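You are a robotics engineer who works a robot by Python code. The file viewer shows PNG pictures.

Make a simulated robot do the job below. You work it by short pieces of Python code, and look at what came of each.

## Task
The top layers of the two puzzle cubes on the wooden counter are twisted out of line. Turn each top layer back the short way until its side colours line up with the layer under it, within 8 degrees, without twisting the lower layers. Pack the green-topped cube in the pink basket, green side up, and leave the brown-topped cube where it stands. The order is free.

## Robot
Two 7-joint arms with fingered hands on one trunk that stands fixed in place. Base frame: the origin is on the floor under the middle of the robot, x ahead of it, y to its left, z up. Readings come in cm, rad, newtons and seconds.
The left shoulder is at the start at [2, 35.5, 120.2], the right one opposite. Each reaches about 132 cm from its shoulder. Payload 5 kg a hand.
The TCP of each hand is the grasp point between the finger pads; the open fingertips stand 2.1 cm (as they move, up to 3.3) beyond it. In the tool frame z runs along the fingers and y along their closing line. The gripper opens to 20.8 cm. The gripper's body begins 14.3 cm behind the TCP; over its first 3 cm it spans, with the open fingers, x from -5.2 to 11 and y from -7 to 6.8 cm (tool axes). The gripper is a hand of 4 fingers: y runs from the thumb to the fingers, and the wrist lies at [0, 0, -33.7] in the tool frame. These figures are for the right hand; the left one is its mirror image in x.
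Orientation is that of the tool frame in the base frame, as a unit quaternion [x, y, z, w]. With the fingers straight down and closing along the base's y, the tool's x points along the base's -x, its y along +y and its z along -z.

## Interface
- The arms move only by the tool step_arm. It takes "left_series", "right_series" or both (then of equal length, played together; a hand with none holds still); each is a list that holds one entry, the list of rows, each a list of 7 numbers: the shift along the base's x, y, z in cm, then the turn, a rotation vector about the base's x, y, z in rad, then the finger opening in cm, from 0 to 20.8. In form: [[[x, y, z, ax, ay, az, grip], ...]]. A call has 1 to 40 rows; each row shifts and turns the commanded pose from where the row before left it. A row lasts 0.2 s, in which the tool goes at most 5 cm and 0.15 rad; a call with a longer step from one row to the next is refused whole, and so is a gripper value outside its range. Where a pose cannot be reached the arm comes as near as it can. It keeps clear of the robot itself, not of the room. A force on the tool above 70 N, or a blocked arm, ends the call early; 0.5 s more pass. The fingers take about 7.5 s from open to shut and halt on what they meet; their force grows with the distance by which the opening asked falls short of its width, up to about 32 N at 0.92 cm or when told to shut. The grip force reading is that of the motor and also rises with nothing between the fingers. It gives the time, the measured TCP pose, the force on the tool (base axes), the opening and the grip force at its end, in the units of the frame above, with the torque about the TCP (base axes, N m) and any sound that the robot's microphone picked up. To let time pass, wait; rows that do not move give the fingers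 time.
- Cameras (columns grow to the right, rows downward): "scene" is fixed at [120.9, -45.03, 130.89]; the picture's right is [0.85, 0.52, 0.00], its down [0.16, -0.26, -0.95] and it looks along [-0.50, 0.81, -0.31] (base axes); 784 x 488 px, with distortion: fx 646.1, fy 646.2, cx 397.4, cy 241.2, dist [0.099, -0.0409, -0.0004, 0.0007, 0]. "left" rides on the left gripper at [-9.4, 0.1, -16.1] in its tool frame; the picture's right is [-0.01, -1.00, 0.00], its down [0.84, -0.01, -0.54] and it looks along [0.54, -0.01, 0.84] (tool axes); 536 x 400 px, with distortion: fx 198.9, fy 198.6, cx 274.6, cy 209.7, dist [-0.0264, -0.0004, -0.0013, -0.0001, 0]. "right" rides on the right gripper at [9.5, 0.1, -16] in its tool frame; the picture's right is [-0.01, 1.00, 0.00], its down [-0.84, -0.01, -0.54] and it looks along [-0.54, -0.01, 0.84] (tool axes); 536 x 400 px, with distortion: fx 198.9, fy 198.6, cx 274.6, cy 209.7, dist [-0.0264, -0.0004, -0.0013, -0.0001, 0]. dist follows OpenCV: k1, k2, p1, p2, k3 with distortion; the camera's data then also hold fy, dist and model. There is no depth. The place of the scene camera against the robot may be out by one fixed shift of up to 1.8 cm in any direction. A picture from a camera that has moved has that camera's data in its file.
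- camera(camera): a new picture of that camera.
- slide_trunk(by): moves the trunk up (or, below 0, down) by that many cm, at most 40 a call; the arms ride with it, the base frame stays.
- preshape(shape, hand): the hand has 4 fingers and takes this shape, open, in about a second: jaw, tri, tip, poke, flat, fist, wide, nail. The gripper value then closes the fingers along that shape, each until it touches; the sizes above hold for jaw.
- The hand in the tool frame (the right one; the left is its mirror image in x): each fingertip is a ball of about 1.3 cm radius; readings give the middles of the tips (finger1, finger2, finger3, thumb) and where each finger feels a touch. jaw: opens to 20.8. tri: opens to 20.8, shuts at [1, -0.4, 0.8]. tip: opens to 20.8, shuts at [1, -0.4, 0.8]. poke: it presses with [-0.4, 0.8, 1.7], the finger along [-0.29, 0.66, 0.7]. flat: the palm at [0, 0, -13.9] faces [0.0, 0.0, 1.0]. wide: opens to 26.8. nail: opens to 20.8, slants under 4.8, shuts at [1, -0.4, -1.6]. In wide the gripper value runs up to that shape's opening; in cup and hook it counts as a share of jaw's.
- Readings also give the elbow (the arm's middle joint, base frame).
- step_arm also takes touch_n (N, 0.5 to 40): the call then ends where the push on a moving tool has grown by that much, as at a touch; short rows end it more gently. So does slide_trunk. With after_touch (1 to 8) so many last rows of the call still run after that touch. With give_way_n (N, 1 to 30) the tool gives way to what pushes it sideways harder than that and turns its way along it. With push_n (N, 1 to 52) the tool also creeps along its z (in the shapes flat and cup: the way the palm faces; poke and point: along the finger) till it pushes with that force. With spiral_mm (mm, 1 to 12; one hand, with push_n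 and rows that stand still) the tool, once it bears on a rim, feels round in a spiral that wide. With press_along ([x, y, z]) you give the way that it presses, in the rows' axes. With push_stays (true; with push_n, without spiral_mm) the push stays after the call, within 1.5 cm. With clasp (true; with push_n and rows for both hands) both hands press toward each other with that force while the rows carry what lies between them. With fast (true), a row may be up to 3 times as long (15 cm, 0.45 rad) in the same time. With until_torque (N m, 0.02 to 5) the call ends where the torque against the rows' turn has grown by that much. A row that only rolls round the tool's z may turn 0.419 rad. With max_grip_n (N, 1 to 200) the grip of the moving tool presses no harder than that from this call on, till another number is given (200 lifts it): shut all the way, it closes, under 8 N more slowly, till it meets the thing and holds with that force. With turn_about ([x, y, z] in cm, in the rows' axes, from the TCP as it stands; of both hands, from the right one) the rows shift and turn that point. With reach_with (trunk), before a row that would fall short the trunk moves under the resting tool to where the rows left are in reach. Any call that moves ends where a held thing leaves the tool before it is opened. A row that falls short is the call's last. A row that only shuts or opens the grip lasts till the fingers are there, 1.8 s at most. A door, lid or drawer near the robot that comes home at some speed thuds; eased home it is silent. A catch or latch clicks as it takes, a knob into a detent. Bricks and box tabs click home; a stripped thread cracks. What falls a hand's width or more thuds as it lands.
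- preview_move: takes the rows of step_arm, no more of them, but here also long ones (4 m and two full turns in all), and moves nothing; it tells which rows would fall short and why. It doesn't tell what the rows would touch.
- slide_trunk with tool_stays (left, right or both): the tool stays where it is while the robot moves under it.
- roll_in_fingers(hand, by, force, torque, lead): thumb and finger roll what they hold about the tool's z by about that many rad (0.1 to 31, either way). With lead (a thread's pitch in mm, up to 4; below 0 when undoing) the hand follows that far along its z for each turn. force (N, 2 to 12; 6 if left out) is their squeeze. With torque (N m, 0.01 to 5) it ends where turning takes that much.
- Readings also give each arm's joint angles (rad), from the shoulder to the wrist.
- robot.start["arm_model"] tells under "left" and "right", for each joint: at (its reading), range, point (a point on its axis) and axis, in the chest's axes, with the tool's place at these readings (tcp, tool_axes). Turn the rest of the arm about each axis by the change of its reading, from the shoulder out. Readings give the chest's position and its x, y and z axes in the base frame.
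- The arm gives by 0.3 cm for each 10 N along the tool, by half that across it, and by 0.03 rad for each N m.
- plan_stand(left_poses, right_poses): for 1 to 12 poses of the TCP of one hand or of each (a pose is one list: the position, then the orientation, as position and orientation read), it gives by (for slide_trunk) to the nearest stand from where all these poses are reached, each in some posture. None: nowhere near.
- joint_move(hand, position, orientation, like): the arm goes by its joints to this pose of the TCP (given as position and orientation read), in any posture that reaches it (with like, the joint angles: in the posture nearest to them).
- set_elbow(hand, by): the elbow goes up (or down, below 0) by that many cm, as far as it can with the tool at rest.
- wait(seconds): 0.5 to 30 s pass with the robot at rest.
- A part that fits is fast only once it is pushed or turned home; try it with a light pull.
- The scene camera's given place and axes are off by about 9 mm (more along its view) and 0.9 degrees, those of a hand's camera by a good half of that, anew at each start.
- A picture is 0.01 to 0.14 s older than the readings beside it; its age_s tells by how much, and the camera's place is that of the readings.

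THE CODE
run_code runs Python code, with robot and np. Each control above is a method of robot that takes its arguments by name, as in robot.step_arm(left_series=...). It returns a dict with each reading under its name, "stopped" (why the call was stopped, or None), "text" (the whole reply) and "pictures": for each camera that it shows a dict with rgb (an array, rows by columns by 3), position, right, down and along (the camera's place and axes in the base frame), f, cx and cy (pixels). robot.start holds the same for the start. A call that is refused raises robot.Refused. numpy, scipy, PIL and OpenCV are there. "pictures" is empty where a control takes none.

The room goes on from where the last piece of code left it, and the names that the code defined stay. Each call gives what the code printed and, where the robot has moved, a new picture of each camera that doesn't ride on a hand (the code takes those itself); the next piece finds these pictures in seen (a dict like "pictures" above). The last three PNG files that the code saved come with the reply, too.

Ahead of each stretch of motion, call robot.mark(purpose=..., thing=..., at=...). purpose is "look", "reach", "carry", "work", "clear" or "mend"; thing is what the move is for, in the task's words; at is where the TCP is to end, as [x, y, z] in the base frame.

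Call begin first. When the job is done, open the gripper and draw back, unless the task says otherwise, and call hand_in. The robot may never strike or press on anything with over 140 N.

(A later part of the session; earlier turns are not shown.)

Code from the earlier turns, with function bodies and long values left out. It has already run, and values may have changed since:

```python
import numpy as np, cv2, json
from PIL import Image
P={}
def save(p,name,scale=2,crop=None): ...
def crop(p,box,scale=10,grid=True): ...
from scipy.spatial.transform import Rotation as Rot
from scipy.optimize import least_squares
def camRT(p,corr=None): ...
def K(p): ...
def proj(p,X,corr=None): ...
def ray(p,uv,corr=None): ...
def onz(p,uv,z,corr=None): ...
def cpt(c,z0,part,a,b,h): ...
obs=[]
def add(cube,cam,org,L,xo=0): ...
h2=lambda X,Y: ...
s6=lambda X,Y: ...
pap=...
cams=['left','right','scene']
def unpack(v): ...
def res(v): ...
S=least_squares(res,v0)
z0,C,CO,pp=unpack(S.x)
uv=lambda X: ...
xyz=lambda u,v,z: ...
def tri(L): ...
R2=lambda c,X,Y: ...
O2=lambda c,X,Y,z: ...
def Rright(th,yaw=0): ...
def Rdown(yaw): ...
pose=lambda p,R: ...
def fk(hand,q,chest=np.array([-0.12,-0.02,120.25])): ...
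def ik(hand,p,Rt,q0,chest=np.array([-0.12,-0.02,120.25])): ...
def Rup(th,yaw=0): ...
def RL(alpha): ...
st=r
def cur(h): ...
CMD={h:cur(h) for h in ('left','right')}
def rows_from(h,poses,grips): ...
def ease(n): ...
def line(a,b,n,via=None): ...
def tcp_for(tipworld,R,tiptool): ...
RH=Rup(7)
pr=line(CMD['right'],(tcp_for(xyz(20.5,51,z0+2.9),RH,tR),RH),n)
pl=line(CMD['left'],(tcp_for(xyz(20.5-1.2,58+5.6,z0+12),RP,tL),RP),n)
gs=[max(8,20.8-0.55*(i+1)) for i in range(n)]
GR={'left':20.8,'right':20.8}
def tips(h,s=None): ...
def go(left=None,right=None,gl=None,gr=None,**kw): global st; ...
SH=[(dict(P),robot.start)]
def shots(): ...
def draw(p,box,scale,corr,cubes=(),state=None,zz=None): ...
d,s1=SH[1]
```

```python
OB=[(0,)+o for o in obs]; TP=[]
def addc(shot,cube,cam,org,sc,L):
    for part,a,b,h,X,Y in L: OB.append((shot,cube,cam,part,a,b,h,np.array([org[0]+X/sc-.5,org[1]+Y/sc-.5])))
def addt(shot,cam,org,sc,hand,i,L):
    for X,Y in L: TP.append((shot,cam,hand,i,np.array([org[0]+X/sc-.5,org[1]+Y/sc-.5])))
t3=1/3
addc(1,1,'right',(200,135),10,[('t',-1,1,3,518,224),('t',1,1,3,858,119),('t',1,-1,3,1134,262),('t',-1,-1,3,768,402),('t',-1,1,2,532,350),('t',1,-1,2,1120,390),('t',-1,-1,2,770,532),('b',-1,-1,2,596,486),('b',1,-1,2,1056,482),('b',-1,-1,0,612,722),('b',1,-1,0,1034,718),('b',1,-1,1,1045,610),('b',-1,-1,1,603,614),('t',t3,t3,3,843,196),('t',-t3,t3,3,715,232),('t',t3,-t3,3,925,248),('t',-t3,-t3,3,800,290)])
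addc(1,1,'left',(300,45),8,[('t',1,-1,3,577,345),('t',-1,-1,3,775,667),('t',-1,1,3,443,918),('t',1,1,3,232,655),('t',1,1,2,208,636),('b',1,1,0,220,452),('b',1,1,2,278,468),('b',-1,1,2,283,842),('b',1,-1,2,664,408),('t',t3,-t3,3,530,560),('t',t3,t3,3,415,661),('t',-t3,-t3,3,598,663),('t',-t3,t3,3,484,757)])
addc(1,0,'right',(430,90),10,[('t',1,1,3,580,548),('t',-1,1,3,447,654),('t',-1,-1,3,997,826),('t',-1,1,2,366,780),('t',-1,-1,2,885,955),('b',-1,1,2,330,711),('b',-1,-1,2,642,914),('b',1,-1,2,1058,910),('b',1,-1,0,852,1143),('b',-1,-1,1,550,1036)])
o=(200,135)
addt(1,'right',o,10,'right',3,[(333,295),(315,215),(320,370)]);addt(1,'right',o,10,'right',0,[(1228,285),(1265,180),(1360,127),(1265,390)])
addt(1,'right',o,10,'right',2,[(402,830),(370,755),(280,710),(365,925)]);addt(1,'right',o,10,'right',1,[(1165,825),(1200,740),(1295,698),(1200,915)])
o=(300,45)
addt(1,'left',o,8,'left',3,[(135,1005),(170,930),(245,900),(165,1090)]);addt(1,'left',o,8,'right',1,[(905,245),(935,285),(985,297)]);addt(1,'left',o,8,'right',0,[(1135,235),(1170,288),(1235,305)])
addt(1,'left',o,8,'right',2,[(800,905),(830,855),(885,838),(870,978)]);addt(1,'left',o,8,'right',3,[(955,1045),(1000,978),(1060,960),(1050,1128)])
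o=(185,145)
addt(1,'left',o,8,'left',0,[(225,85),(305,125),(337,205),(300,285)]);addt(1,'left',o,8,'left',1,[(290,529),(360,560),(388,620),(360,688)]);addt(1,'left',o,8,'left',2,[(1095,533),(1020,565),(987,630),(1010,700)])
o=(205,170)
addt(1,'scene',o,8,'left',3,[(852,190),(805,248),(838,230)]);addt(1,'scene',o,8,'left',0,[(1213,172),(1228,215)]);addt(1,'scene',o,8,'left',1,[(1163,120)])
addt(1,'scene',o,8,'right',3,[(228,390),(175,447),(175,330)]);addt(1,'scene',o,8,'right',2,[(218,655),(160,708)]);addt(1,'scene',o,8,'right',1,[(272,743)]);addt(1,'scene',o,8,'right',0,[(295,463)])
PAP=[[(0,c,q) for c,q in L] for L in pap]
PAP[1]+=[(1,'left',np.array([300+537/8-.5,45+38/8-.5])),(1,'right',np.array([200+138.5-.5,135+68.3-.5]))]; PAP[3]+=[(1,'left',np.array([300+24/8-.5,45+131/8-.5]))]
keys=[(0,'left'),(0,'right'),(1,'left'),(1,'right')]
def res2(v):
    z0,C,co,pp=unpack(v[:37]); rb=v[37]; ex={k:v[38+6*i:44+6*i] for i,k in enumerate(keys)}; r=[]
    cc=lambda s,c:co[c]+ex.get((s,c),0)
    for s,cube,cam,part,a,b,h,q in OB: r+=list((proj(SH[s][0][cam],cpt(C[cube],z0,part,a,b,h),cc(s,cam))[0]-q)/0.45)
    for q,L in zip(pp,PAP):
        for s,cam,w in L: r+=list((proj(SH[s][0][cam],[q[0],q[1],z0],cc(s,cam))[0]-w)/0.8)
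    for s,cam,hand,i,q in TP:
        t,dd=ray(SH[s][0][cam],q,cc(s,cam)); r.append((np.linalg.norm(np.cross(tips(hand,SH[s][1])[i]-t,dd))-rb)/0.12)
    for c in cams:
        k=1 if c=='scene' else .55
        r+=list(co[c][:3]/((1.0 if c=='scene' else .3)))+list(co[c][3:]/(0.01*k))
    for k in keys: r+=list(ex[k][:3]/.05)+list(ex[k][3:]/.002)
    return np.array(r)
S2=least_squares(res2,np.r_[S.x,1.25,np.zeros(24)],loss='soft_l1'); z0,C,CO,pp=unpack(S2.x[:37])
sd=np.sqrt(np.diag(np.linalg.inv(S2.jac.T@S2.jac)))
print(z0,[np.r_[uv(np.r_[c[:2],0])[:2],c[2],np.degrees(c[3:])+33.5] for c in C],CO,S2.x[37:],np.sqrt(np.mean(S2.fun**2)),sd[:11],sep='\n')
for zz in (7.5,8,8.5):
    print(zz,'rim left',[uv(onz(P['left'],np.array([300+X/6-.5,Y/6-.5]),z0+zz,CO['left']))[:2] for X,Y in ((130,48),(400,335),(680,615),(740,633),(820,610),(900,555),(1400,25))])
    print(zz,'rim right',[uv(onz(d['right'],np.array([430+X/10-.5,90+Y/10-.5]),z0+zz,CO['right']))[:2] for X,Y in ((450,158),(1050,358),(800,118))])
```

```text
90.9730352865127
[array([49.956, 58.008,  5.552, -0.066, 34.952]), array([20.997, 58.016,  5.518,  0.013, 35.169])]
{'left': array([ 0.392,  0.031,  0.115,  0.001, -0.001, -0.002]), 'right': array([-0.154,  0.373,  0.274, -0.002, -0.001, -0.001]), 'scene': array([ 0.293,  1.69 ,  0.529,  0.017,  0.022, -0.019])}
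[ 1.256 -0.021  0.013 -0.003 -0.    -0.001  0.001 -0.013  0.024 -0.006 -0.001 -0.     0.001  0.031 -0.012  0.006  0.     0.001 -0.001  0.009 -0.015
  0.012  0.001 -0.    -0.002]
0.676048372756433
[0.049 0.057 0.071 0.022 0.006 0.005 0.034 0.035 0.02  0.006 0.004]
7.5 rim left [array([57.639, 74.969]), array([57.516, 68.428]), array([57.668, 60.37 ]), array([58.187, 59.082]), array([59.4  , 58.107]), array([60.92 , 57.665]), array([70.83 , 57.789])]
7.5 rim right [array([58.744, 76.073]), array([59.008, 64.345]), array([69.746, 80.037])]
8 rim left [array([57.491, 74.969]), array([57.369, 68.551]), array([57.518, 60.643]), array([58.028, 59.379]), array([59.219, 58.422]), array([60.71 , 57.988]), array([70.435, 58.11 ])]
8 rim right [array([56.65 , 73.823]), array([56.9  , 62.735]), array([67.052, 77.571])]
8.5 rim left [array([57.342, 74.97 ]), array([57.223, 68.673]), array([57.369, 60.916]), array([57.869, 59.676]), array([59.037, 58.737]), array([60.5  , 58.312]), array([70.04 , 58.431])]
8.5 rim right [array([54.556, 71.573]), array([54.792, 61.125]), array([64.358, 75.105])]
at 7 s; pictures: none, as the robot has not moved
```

```python
sC=5.53; CU={'brown':np.array([21.0,58.01]),'green':np.array([49.97,58.01])}
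tR=np.array([-2.93,0,0.85]); tL=np.array([-2.92,0,0.83])
def hold_pose(c,dv=-1.4,z=2.27): return (tcp_for(xyz(c[0],c[1]+dv,z0+z),RH,tR),RH)
def paddle(c,psi,beta,off,z,slide=0):
    # side of the left thumb+finger1 against the back face / corner of the top layer
    ps,b=np.radians(psi),np.radians(beta); corner=sC/np.sqrt(2)*np.array([np.cos(np.pi/4+ps),np.sin(np.pi/4+ps)])
    nn=np.array([-np.sin(b),np.cos(b)]); e=np.array([np.cos(b),np.sin(b)])
    m=c+corner+(1.3+off)*nn+(slide-sC/2)*e; R=RL(beta)
    return (tcp_for(xyz(m[0],m[1],z0+z),R,tL),R)
c=CU['brown']; n=13
pr=line(CMD['right'],hold_pose(c),n); pl=line(CMD['left'],paddle(c,35,22,1.0,7.0),n)
gl=[max(1.6,8-0.55*(i+1)) for i in range(n)]
ext=[paddle(c,35,22,.4,4.3),paddle(c,17,11,0,4.3),paddle(c,0,0,-.2,4.3)]
t=robot.preview_move(right_series=[rows_from('right',pr+[pr[-1]]*3,[8]*(n+3))],left_series=[rows_from('left',pl+ext,gl+[1.6]*3)])['text']; print(t)
if t.startswith('every row'):
    robot.mark(purpose='reach',thing='lower layers of the brown-topped cube',at=[float(a) for a in pr[-1][0]])
    go(left=pl,right=pr,gl=gl,gr=[8]*(n-3)+[7.6,7.2,7.2])
    d=shots(); Image.fromarray(draw(d['left'],(0,0,536,400),2,CO['left'])).save('l.png')
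    Image.fromarray(draw(d['right'],(170,80,390,260),6,CO['right'],C,st)).save('r.png')
    Image.fromarray(draw(d['scene'],(205,150,385,295),7,CO['scene'],C,st)).save('s.png')
```

```text
every row is in reach
left fingertips at the last pose, as now bent (base frame): [[56.1, 37.1, 95.3], [59.3, 41.9, 95.3], [50.6, 47.7, 95.3], [47.3, 42.9, 95.3]]
right fingertips at the last pose, as now bent (base frame): [[53.6, 33.4, 99.0], [53.1, 32.8, 93.2], [44.4, 38.5, 93.2], [44.8, 39.1, 99.0]]
clock: 9.6
left_position: [50.7, 45.45, 98.79]
left_orientation: [0.775, 0.632, -0.001, -0.001]
left_force: [0.6, 0.1, 0.5]
left_torque: [-0.03, -0.02, 0.02]
left_grip_width: 1.54
left_finger_force: 0.0
left_shape: jaw
left_fingertips: [[-2.9, 2.07, 0.89], [2.89, 2.05, 0.8], [2.8, -2.02, 0.79], [-2.85, -2.11, 0.83]]
left_joint angles: [1.667, 1.222, -1.396, 2.201, -1.386, 1.765, -2.34]
left_elbow: [22.98, 82.18, 122.59]
right_position: [48.51, 35.29, 96.18]
right_orientation: [0.661, 0.355, 0.582, -0.315]
right_force: [-0.2, 0.9, -0.1]
right_torque: [0.02, 0.03, -0.01]
right_grip_width: 7.21
right_finger_force: 0.0
right_shape: tip
right_fingertips: [[2.85, 4.84, 0.71], [-2.91, 4.88, 0.82], [-2.86, -4.79, 0.8], [2.92, -4.81, 0.78]]
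right_joint angles: [0.815, 0.089, -1.466, 2.108, -0.232, -0.979, 2.59]
right_elbow: [39.44, -36.43, 85.43]
left joints allow a turn about the tool's z of: [0.524, -5.236]
right joints allow a turn about the tool's z of: [1.745, -2.793]
trunk travel left (down, up): [-58.0, 4.1]
chest position: [-0.12, -0.0, 120.28]
chest axes: [[1.0, 0.0, -0.0007], [0.0, 1.0, -0.0002], [0.0007, 0.0002, 1.0]]
left err [ 0.148  0.164 -0.013] [ 0.     0.003 -0.002] tips uvz [[20.19, 63.96, 6.92], [18.01, 69.33, 7.01], [14.27, 67.73, 7.03], [16.3, 62.45, 6.99]]
right err [ 0.022  0.08  -0.075] [-0.001  0.004  0.002] tips uvz [[25.82, 57.27, 7.93], [25.84, 56.66, 2.2], [16.17, 56.63, 2.28], [16.17, 57.33, 8.02]]
shot 2
at 10 s; pictures: scene, l.png, r.png, s.png
```

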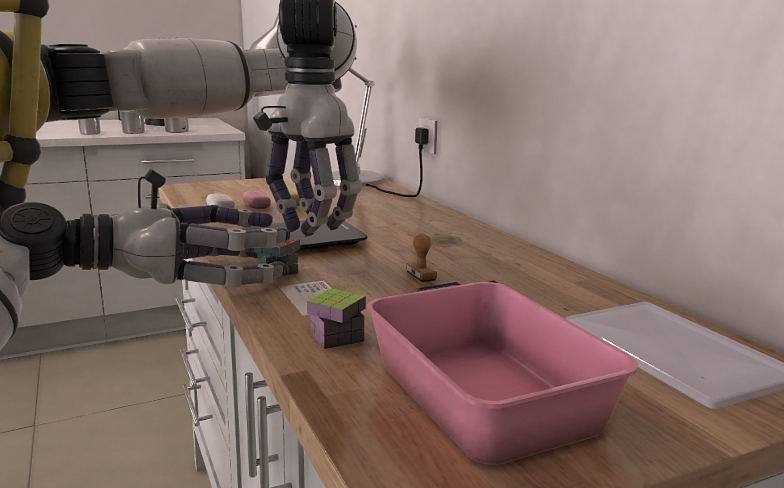

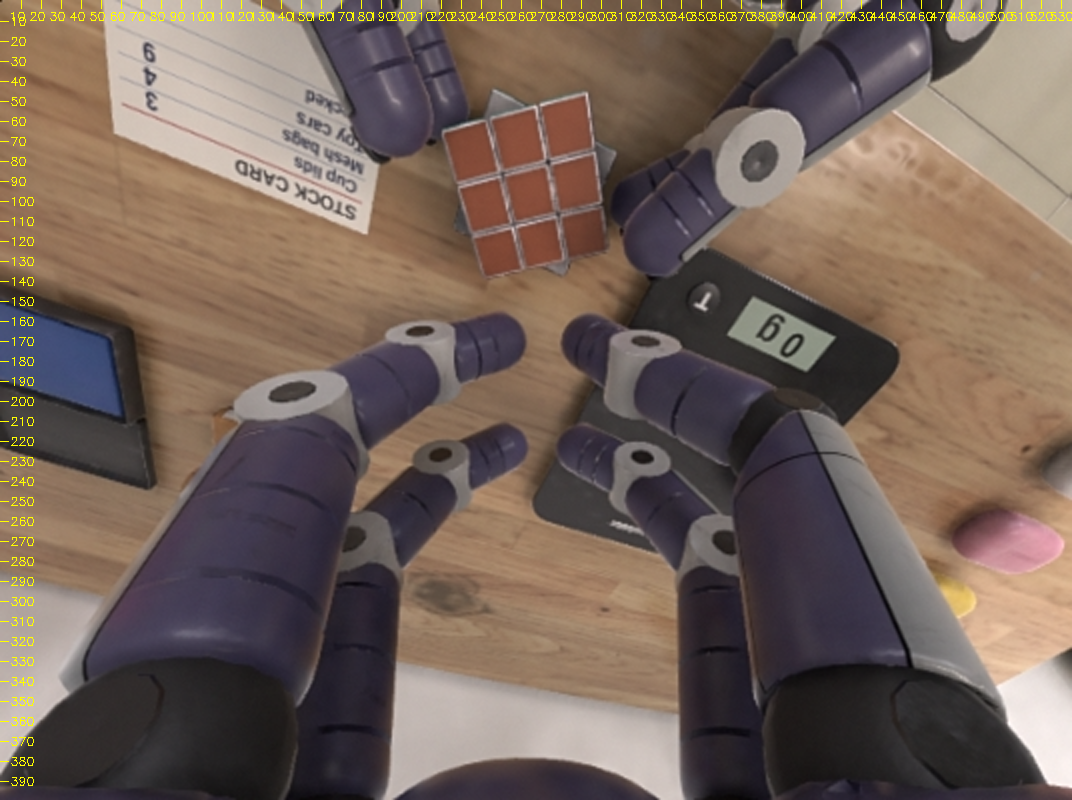

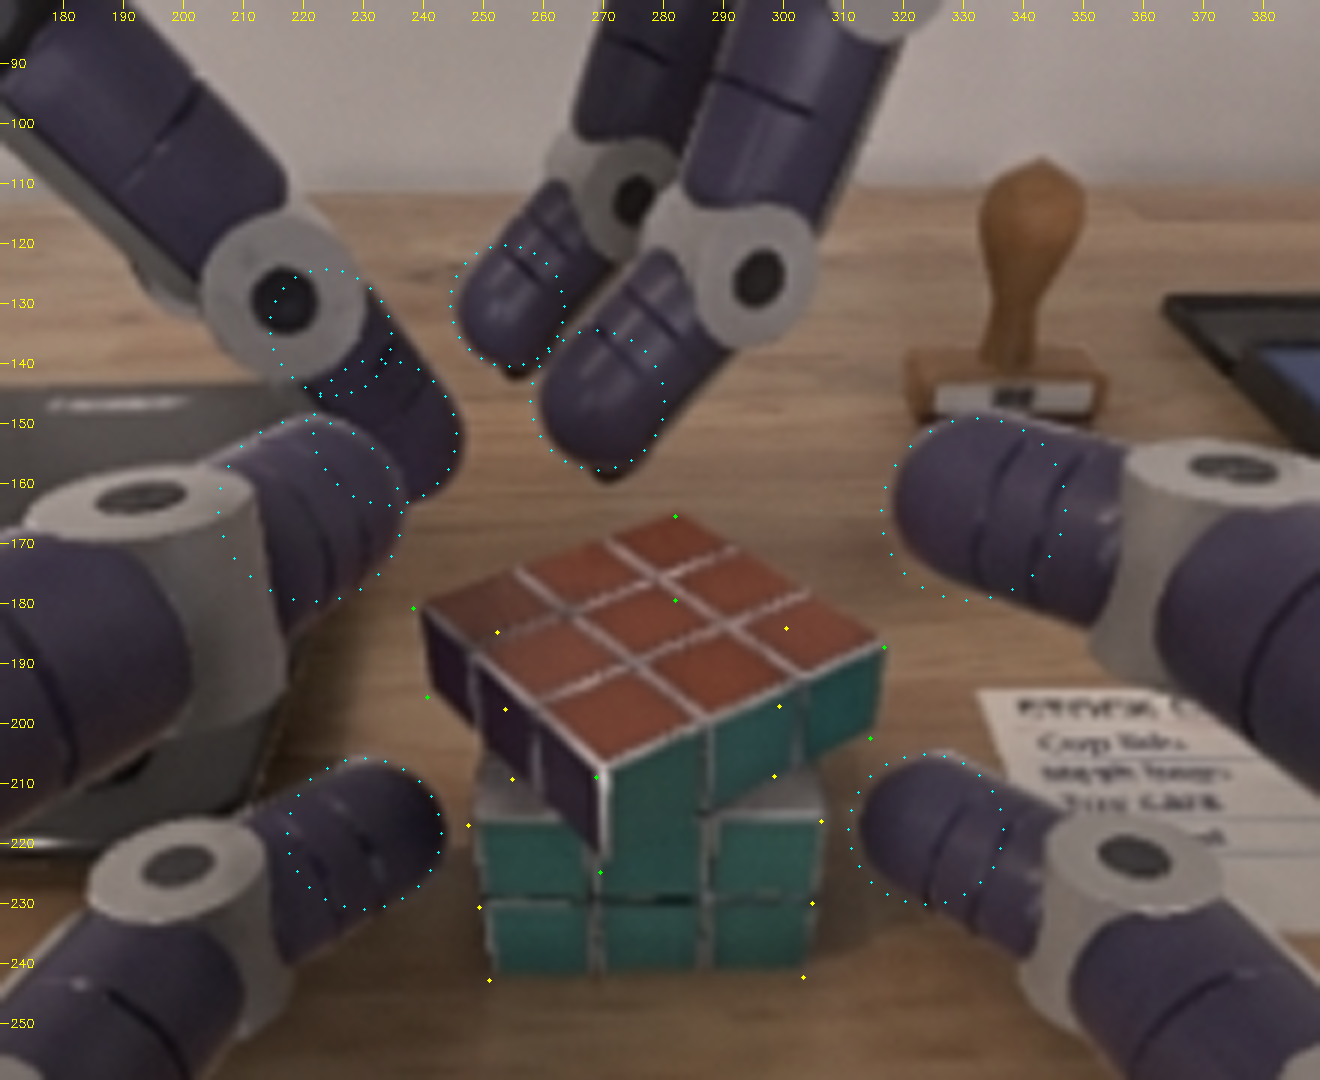

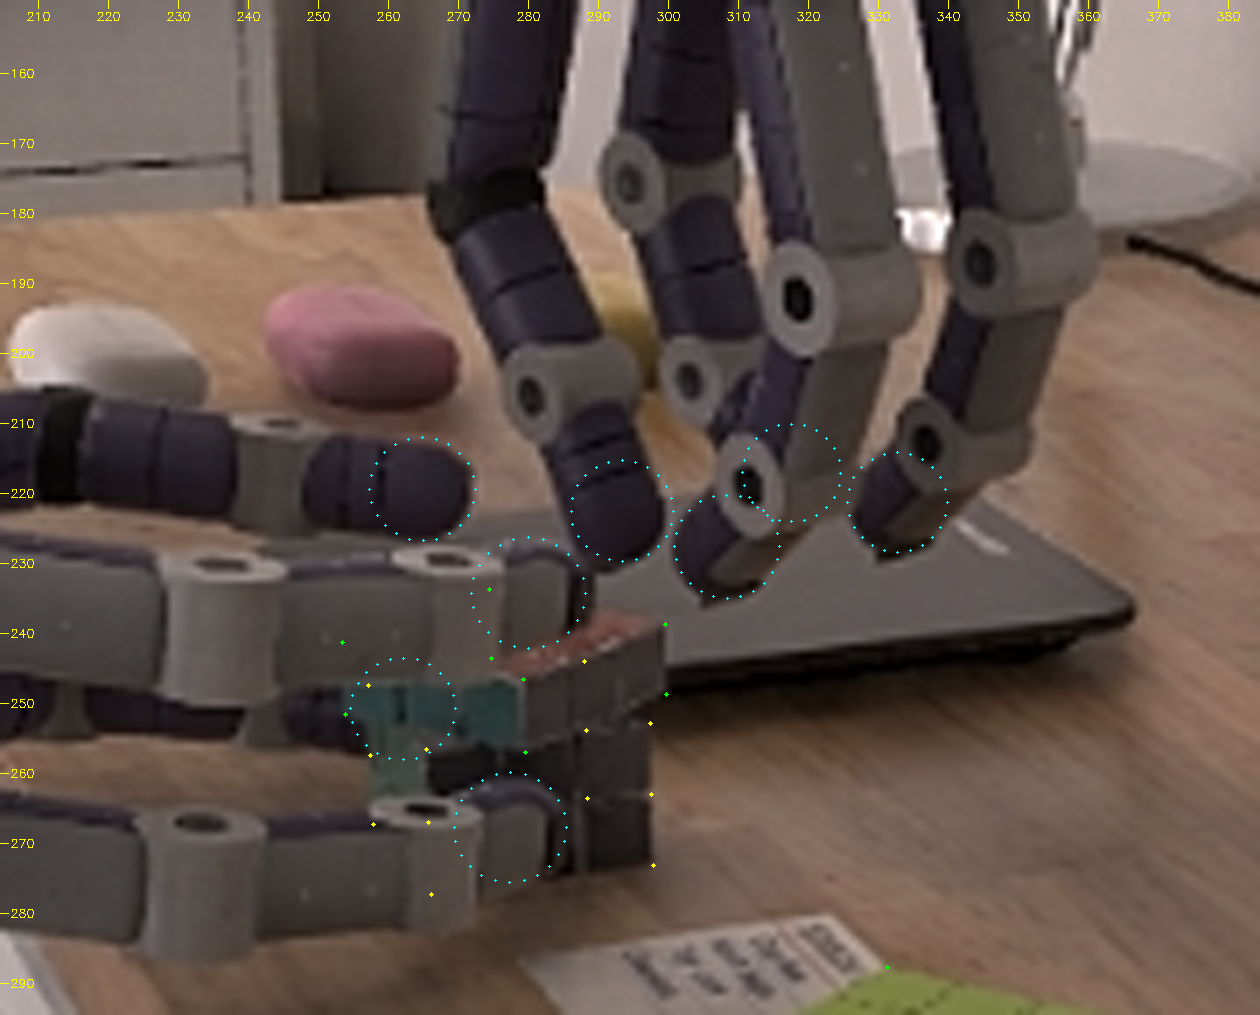

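```python
n=8
pl=line(CMD['left'],paddle(c,35,22,0.35,4.3),n)
robot.mark(purpose='reach',thing='top layer of the brown-topped cube',at=[float(a) for a in pl[-1][0]])
go(left=pl,right=[CMD['right']]*n,gr=[6.7,6.2,5.8,5.4,5.0,4.6,4.6,4.6])
def look(cubes=()):
    d=shots()
    a=draw(d['left'],(160,10,380,200),4,CO['left'],cubes,st); b=draw(d['right'],(170,80,390,270),4,CO['right'],cubes,st)
    Image.fromarray(np.hstack([a,b])).save('lr.png'); return d
d=look(C)
```

```text
clock: 11.7
left_position: [50.42, 44.57, 96.16]
left_orientation: [0.774, 0.633, 0.0, -0.001]
left_force: [0.0, -1.1, 1.3]
left_torque: [-0.02, 0.02, 0.0]
left_grip_width: 1.54
left_finger_force: 0.0
left_shape: jaw
left_fingertips: [[-2.9, 2.07, 0.89], [2.89, 2.05, 0.8], [2.8, -2.02, 0.79], [-2.85, -2.11, 0.83]]
left_joint angles: [1.646, 1.222, -1.433, 2.224, -1.422, 1.721, -2.325]
left_elbow: [22.69, 82.11, 121.93]
right_position: [48.5, 35.25, 96.21]
right_orientation: [0.661, 0.354, 0.582, -0.314]
right_force: [0.8, -0.4, 0.4]
right_torque: [0.02, 0.02, 0.04]
right_grip_width: 5.13
right_finger_force: 18.6
right_shape: tip
right_fingertips: [[2.81, 2.17, 0.33], [-2.87, 3.74, 0.72], [-2.89, -3.76, 0.71], [2.94, -2.96, 0.43]]
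right_touch: [-, [-2.97, 2.78, 0.7], [-2.97, -2.74, 0.67], -]
right_joint angles: [0.815, 0.091, -1.466, 2.11, -0.232, -0.977, 2.59]
right_elbow: [39.44, -36.43, 85.43]
left joints allow a turn about the tool's z of: [0.698, -5.236]
right joints allow a turn about the tool's z of: [1.745, -2.793]
trunk travel left (down, up): [-58.0, 4.1]
chest position: [-0.12, -0.02, 120.28]
chest axes: [[1.0, 0.0, -0.0006], [0.0, 1.0, 0.0], [0.0006, 0.0, 1.0]]
left err [-0.003 -0.079  0.057] [0.002 0.001 0.001] tips uvz [[20.45, 63.08, 4.29], [18.26, 68.44, 4.39], [14.52, 66.83, 4.4], [16.56, 61.56, 4.36]]
right err [ 0.012  0.04  -0.045] [-0.001  0.004 -0.   ] tips uvz [[23.17, 56.84, 7.98], [24.72, 56.52, 2.29], [17.22, 56.51, 2.29], [18.04, 56.96, 8.11]]
shot 3
at 12 s; pictures: scene, lr.png
```

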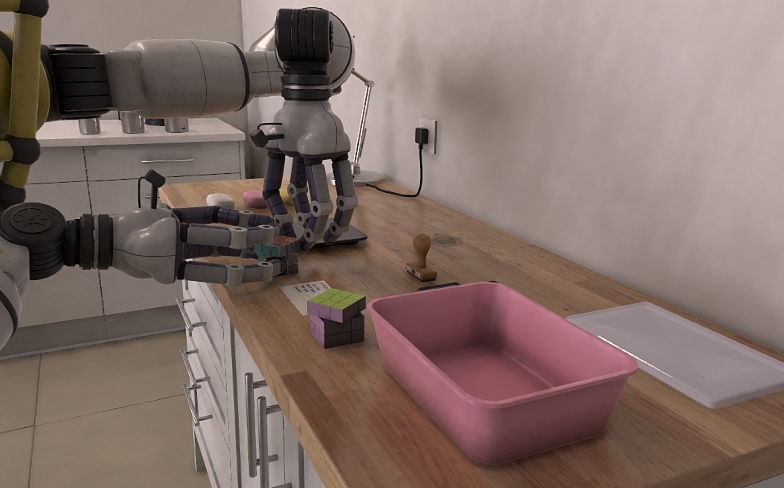

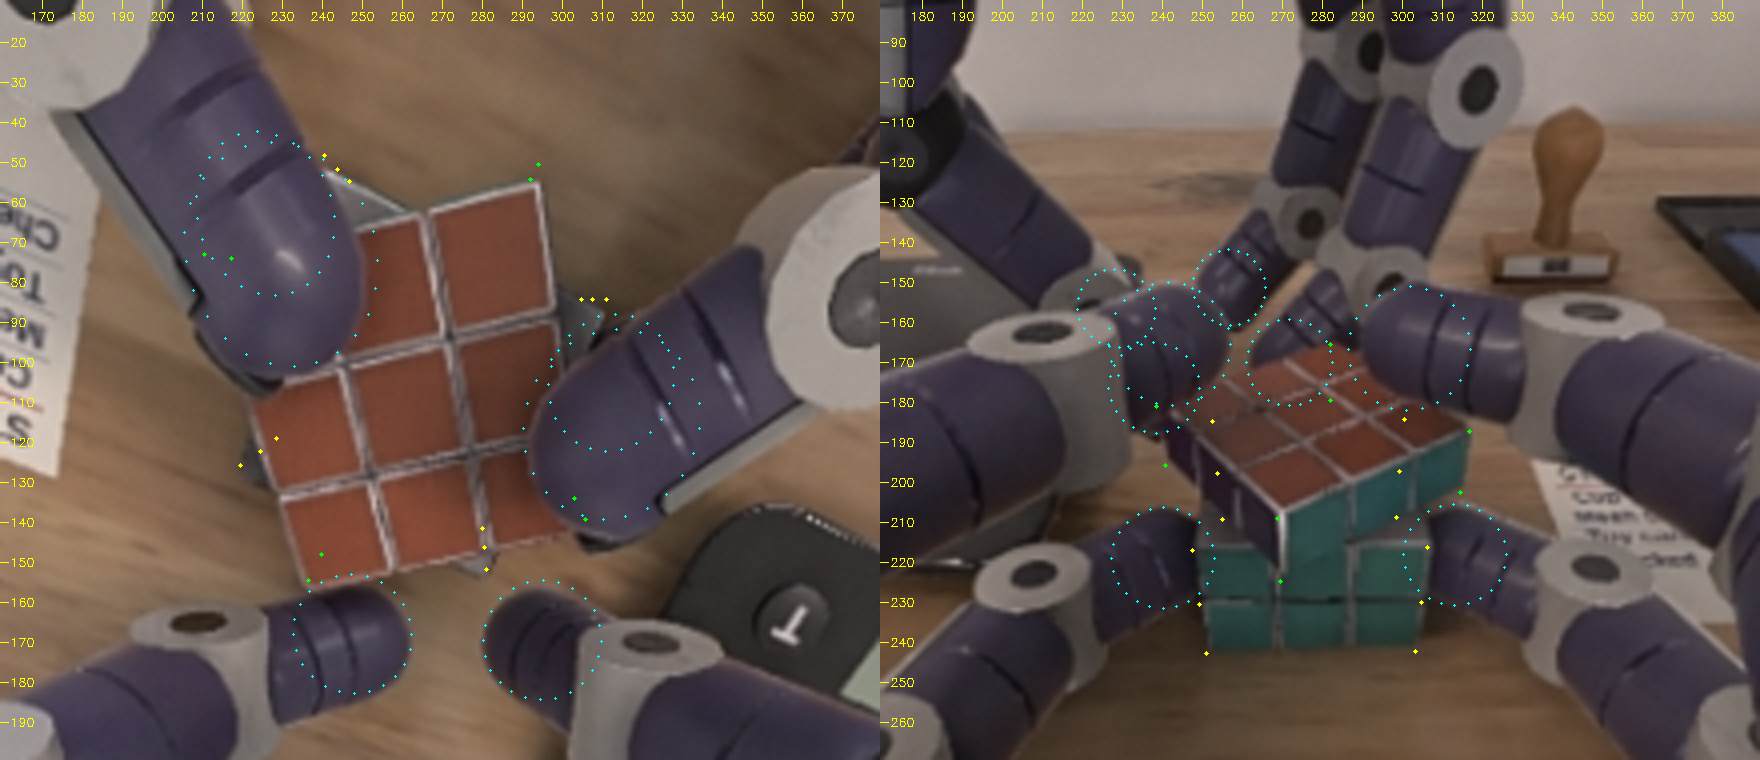

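```python
def arc(c,psis,offs,z=4.25): return [paddle(c,p,p*22/35,o,z) for p,o in zip(psis,offs)]
pl=arc(c,[35,32,29,26,23,20,17],[0.0,-0.1,-0.15,-0.15,-0.15,-0.15,-0.15])
robot.mark(purpose='work',thing='top layer of the brown-topped cube',at=[float(a) for a in paddle(c,0,0,-.2,4.25)[0]])
go(left=pl,touch_n=14)
def model(c,psi,base=0): 
    X=xyz(c[0],c[1],0); return np.array([X[0],X[1],sC,np.radians(base-33.5),np.radians(psi-33.5)])
d=look([model(c,17)])
```

```text
clock: 13.6
left_position: [51.91, 43.54, 96.04]
left_orientation: [0.833, 0.553, -0.001, -0.005]
left_force: [-0.5, 0.9, 0.7]
left_torque: [0.02, 0.0, -0.03]
left_grip_width: 1.57
left_finger_force: 0.0
left_shape: jaw
left_fingertips: [[-2.89, 2.06, 0.95], [2.89, 2.05, 0.8], [2.8, -2.02, 0.79], [-2.84, -2.15, 0.88]]
left_touch: [[-4.17, 2.91, 0.25], -, -, [-3.93, -1.76, 1.29]]
left_joint angles: [1.632, 1.176, -1.422, 2.189, -1.429, 1.728, -2.515]
left_elbow: [25.05, 81.38, 122.52]
right_position: [48.47, 35.11, 96.32]
right_orientation: [0.662, 0.354, 0.582, -0.312]
right_force: [0.8, -1.3, -0.5]
right_torque: [-0.06, 0.01, -0.02]
right_grip_width: 5.08
right_finger_force: 16.3
right_shape: tip
right_fingertips: [[2.93, 1.97, 0.28], [-2.87, 3.74, 0.72], [-2.89, -3.76, 0.71], [2.9, -2.85, 0.4]]
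right_touch: [-, [-2.99, 2.75, 0.7], [-3.02, -2.72, 0.62], -]
right_joint angles: [0.815, 0.091, -1.466, 2.11, -0.23, -0.981, 2.588]
right_elbow: [39.44, -36.43, 85.43]
left joints allow a turn about the tool's z of: [0.349, -5.411]
trunk travel left (down, up): [-58.0, 4.1]
chest position: [-0.14, -0.02, 120.28]
chest axes: [[1.0, 0.0, -0.0005], [0.0, 1.0, 0.0], [0.0005, 0.0, 1.0]]
left err [-0.085  0.067 -0.013] [ 0.007  0.007 -0.   ] tips uvz [[21.8, 62.5, 4.09], [20.73, 68.18, 4.26], [16.74, 67.34, 4.31], [17.66, 61.77, 4.2]]
right err [-0.018 -0.1    0.065] [-0.004  0.004 -0.003] tips uvz [[23.01, 56.68, 8.22], [24.78, 56.37, 2.4], [17.28, 56.38, 2.39], [18.2, 56.81, 8.18]]
shot 4
at 14 s; pictures: scene, lr.png
```

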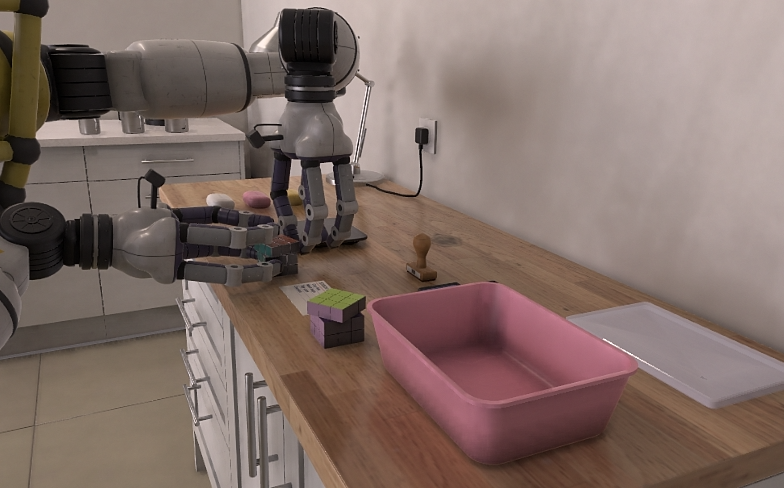

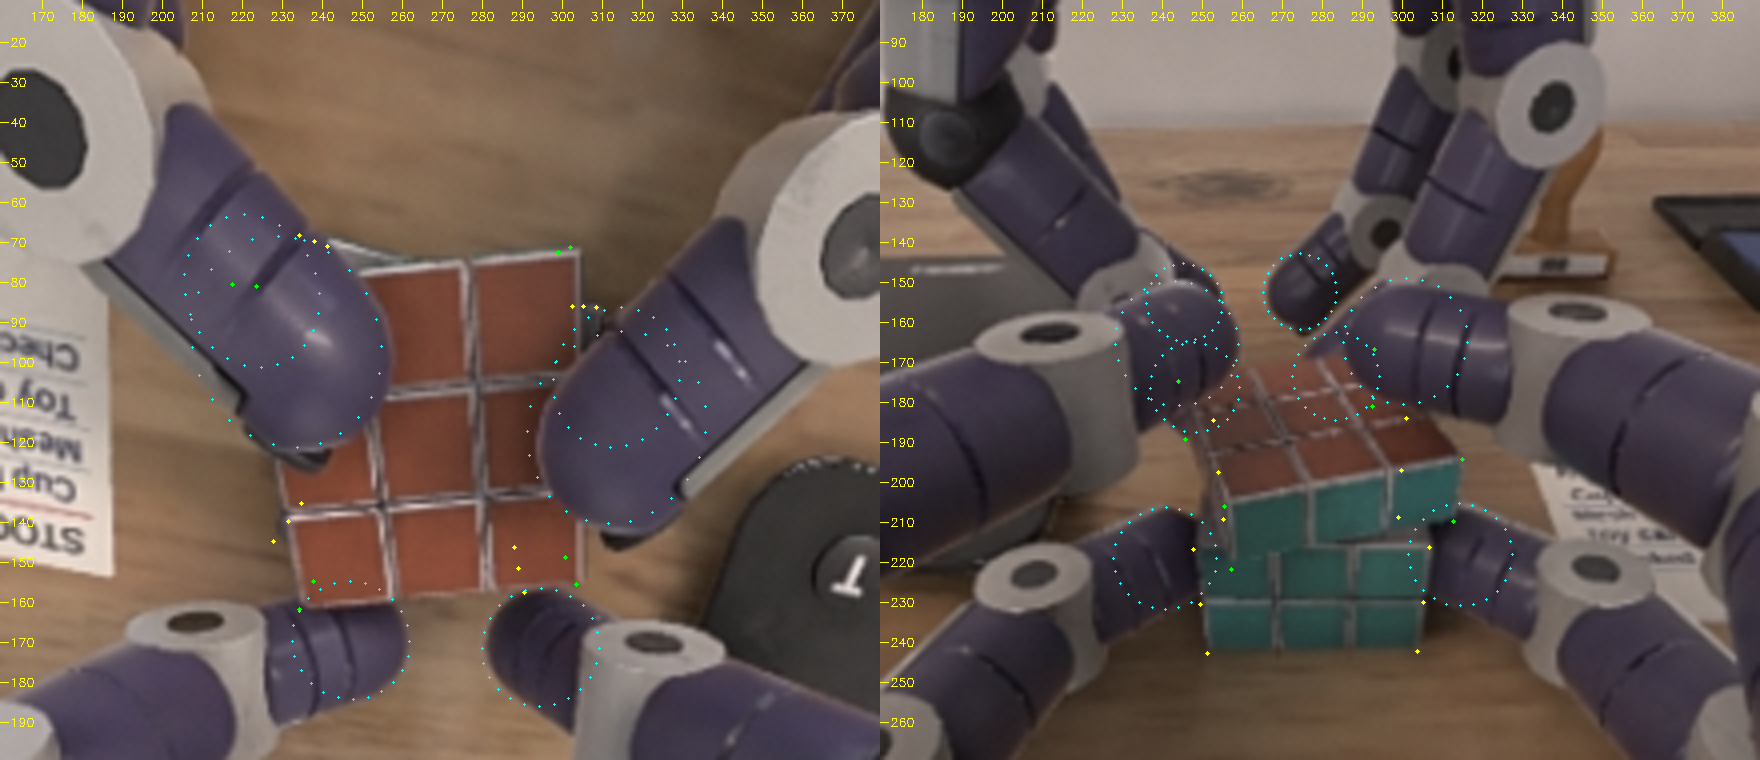

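```python
pl=arc(c,[14,11,8,5,2,0],[-0.1]*6,z=4.45)
go(left=pl,touch_n=14)
d=look([model(c,0)])
Image.fromarray(draw(d['scene'],(235,205,335,290),10,CO['scene'],[model(c,0)])).save('s.png')
```

```text
clock: 15.3
left_position: [53.42, 42.45, 96.29]
left_orientation: [0.88, 0.475, 0.0, -0.002]
left_force: [0.6, 0.9, 1.0]
left_torque: [0.06, 0.01, -0.03]
left_grip_width: 1.6
left_finger_force: 0.0
left_shape: jaw
left_fingertips: [[-2.89, 2.06, 0.95], [2.89, 2.05, 0.8], [2.8, -2.02, 0.79], [-2.9, -2.11, 0.81]]
left_touch: [[-4.16, 2.34, 0.56], -, -, [-4.16, -2.43, 0.3]]
left_joint angles: [1.623, 1.141, -1.41, 2.162, -1.438, 1.731, -2.69]
left_elbow: [26.89, 80.37, 122.03]
right_position: [48.45, 35.14, 96.33]
right_orientation: [0.661, 0.355, 0.582, -0.314]
right_force: [-0.8, -1.6, 1.4]
right_torque: [-0.07, -0.03, -0.04]
right_grip_width: 5.26
right_finger_force: 20.8
right_shape: tip
right_fingertips: [[2.84, 2.35, 0.23], [-2.87, 3.74, 0.72], [-2.89, -3.76, 0.71], [2.87, -3.21, 0.47]]
right_touch: [-, [-2.99, 2.72, 0.63], [-3.05, -2.82, 0.67], -]
right_joint angles: [0.815, 0.091, -1.466, 2.11, -0.23, -0.979, 2.588]
right_elbow: [39.42, -36.46, 85.44]
left joints allow a turn about the tool's z of: [0.175, -5.585]
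trunk travel left (down, up): [-58.0, 4.1]
chest position: [-0.13, -0.01, 120.29]
chest axes: [[1.0, 0.0, -0.0006], [0.0, 1.0, -0.0001], [0.0006, 0.0001, 1.0]]
left err [ 0.09  -0.074  0.037] [0.004 0.002 0.004] tips uvz [[23.18, 62.0, 4.35], [23.15, 67.78, 4.52], [19.08, 67.68, 4.54], [19.01, 61.98, 4.51]]
right err [-0.038 -0.07   0.075] [-0.002  0.004  0.001] tips uvz [[23.36, 56.63, 8.14], [24.74, 56.4, 2.41], [17.24, 56.38, 2.41], [17.8, 56.87, 8.15]]
shot 5
at 15 s; pictures: scene, lr.png, s.png
```

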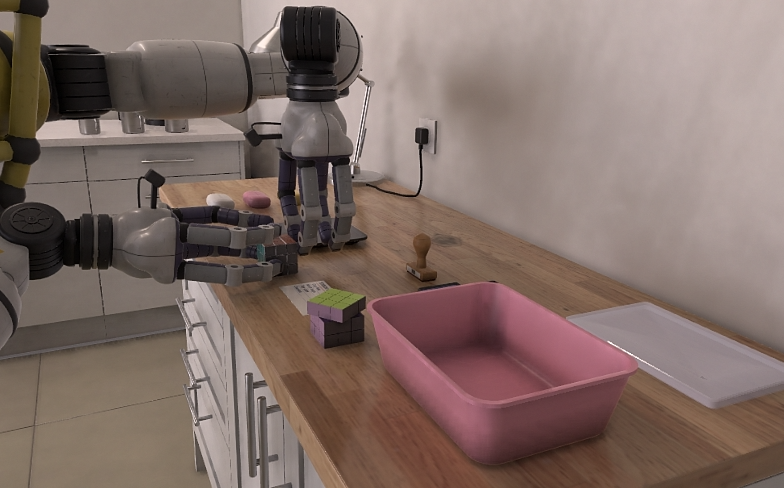

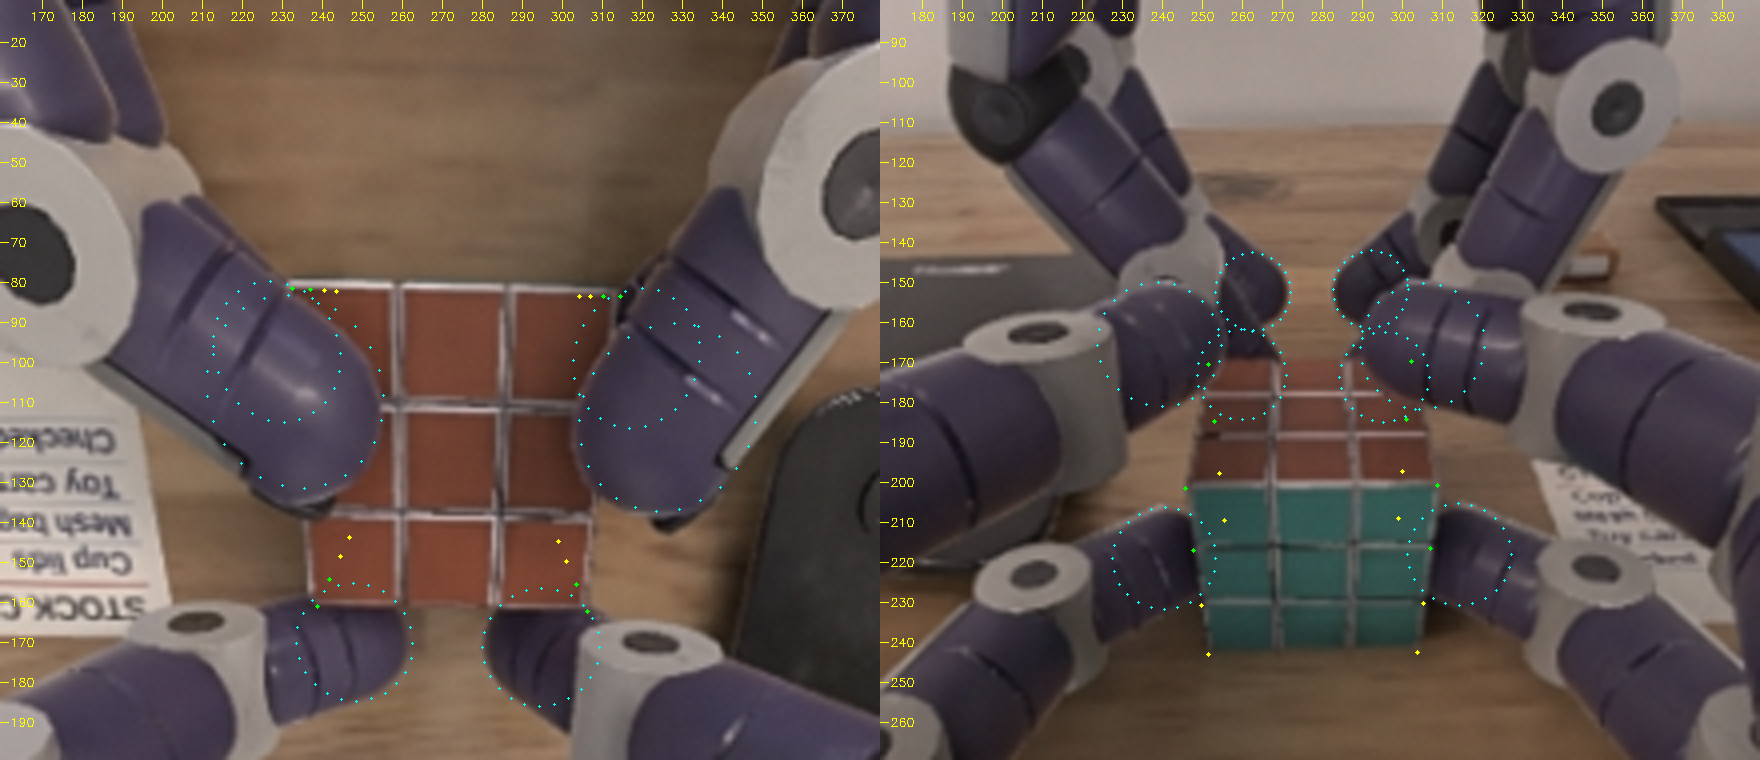

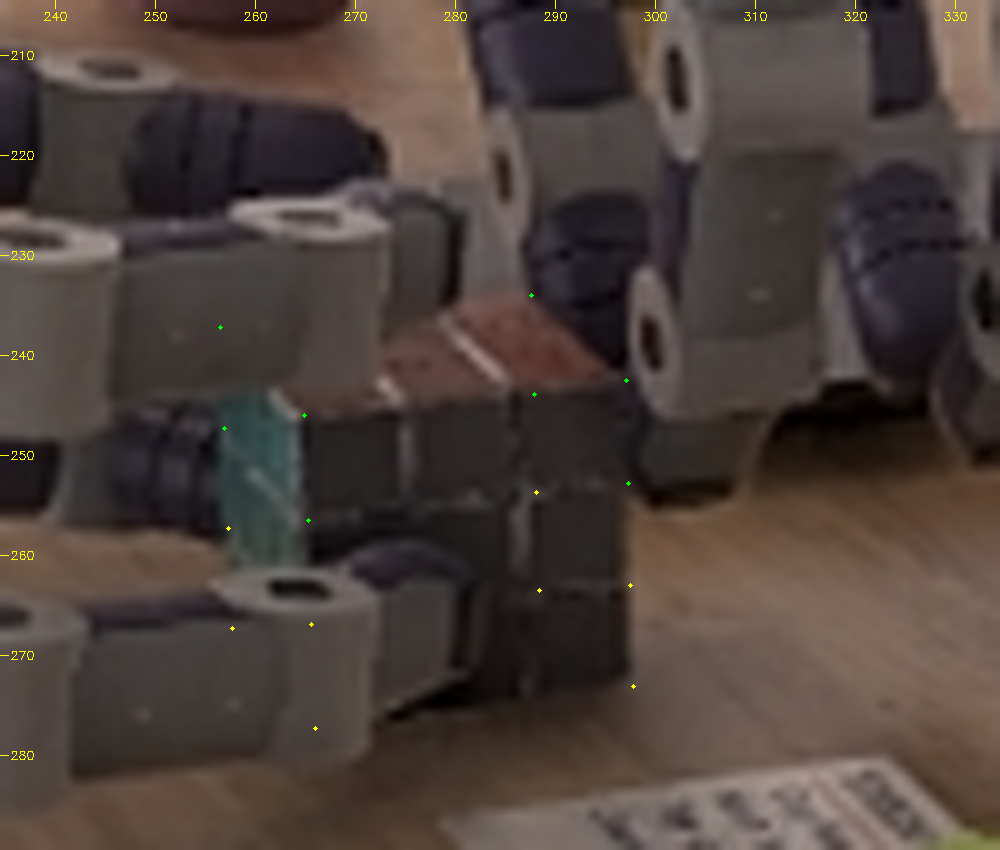

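```python
def toolpt(shot,cam,q,hand,x):
    s=SH[shot][1]; t,dd=ray(SH[shot][0][cam],np.array(q),CO[cam]); R=Rot.from_quat(s[hand+'_orientation']).inv()
    t=R.apply(t-np.array(s[hand+'_position'])); dd=R.apply(dd); return t+dd*(x-t[0])/dd[0]
f2=lambda X,Y:(170+X/6-.5,80+Y/6-.5); f5=lambda X,Y:(170+(X-880)/4-.5,80+Y/4-.5)
print('distal centre/edge',toolpt(2,'right',f2(760,277),'left',-4.25),toolpt(2,'right',f2(819,275),'left',-4.25),toolpt(2,'right',f2(755,346),'left',-4.25))
print('mid centre/edge',toolpt(5,'right',f5(1728,108),'left',-4.45),toolpt(5,'right',f5(1790,102),'left',-4.45))
print('link outer',toolpt(5,'right',f5(1745,175),'left',-3.8),toolpt(5,'right',f5(1690,275),'left',-3.8))
print('thumb mid',toolpt(5,'right',f5(1000,118),'left',-4.45),'thumb distal',toolpt(2,'right',f2(285,300),'left',-4.25))
g=CU['green']
def rimpts():
    u0,u1,v0,v1,rr=57.4,84.6,58.05,78.3,2.8; pts=[]
    for cu,cv,a0 in ((u1-rr,v1-rr,0),(u0+rr,v1-rr,90),(u0+rr,v0+rr,180),(u1-rr,v0+rr,270)):
        pts+=[(cu+rr*np.cos(a),cv+rr*np.sin(a)) for a in np.radians(np.linspace(a0,a0+90,12))]
    pts=np.array(pts+pts[:1]); out=[]
    for a,b in zip(pts[:-1],pts[1:]):
        for s in np.linspace(0,1,max(2,int(np.linalg.norm(b-a)*4))): out.append(xyz(*(a+(b-a)*s),z0+7.85))
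    return np.array(out)
RIM=rimpts()
```

```text
distal centre/edge [-4.25   4.776 -1.489] [-4.25   5.996 -1.375] [-4.25   4.749 -0.24 ]
mid centre/edge [-4.45   9.094 -6.587] [-4.45  10.432 -6.71 ]
link outer [-3.8   10.302 -4.967] [-3.8    9.71  -2.478]
thumb mid [-4.45  -6.899 -6.563] thumb distal [-4.25  -3.597 -2.193]
at 15 s; pictures: none, as the robot has not moved
```

```python
print('mid',toolpt(5,'right',f5(1612,108),'left',-4.45),toolpt(5,'right',f5(1674,102),'left',-4.45))
from scipy.interpolate import PchipInterpolator
def spline(way,ts):
    # way: poses, ts: row numbers (first is 0); returns a pose for each row
    f=PchipInterpolator(ts,np.array([w[0] for w in way])); R0=way[0][1]
    fr=PchipInterpolator(ts,np.array([(w[1]*R0.inv()).as_rotvec() for w in way]))
    return [(f(t),Rot.from_rotvec(fr(t))*R0) for t in range(1,ts[-1]+1)]
HP=lambda u,v,z:(tcp_for(xyz(u,v,z0+z),RH,tR),RH)
g=CU['green']=np.array([50.0,58.03])
pr=spline([CMD['right'],CMD['right'],HP(21,54,2.4),HP(22,51.8,2.7),HP(28,50.6,3),HP(43,50.6,3),HP(49,51.5,2.6),HP(g[0],53.6,2.3),hold_pose(g,z=2.22)],[0,7,9,11,14,19,22,24,28])
gr=[5.2,5.8,6.4,7.0,7.6]+[7.6]*21+[7.2]*2
mid=paddle((CU['brown']+g)/2,17,11,1.8,5.6)
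pl=spline([CMD['left'],paddle(c,0,0,0.8,4.6),paddle(c+[1.5,0],0,1,1.5,5.0),mid,paddle(g+[-2,0],35,22,0.6,4.8,-.15),paddle(g,35,22,0.7,4.5,-.15)],[0,4,8,16,24,28])
def cubedist(X,c,psi):
    q=uv(X)-[c[0],c[1],z0]; out=[]
    for a,zl,zh in ((0,0,sC*2/3),(np.radians(psi),sC*2/3,sC)):
        w=np.array([q[0]*np.cos(a)+q[1]*np.sin(a),-q[0]*np.sin(a)+q[1]*np.cos(a),q[2]-(zl+zh)/2])
        out.append(np.linalg.norm(np.maximum(np.abs(w)-[sC/2,sC/2,(zh-zl)/2],0)))
    return min(out)
for nm,path,y in (('R',pr[6:],4.9),('L',pl[3:],2.1)):
    print(nm,np.round([min(cubedist(p+R.apply([a,b*y,.83]),cc,ps)-1.3 for a in (2.9,-2.9) for b in (1,-1) for cc,ps in ((c,0),(g,35))) for p,R in path],1))
ext=[paddle(g,17,11,0,4.45),paddle(g,0,0,-.1,4.45)]
t=robot.preview_move(right_series=[rows_from('right',pr+[pr[-1]]*2,gr+[5]*2)],left_series=[rows_from('left',pl+ext,[1.6]*30)])['text']; print(t)
```

```text
mid [-4.45   6.527 -6.592] [-4.45   7.862 -6.709]
R [0.8 0.7 1.2 1.6 2.3 2.9 3.2 3.4 4.  5.9 5.9 4.  2.6 2.3 3.  2.6 2.  1.4 0.8 0.6 0.6 0.6]
L [0.8 0.9 1.1 1.2 1.4 1.6 1.7 1.8 2.1 3.2 4.5 6.  7.4 8.8 7.6 6.1 4.7 3.4 2.3 1.7 1.5 1.5 1.2 1.  0.9]
every row is in reach
left fingertips at the last pose, as now bent (base frame): [[77.7, 22.9, 95.3], [80.8, 27.8, 95.4], [77.5, 30.0, 95.4], [74.2, 25.3, 95.4]]
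right fingertips at the last pose, as now bent (base frame): [[75.0, 18.6, 99.0], [76.0, 17.5, 93.2], [69.7, 21.7, 93.2], [70.6, 21.7, 99.0]]
at 15 s; pictures: scene
```

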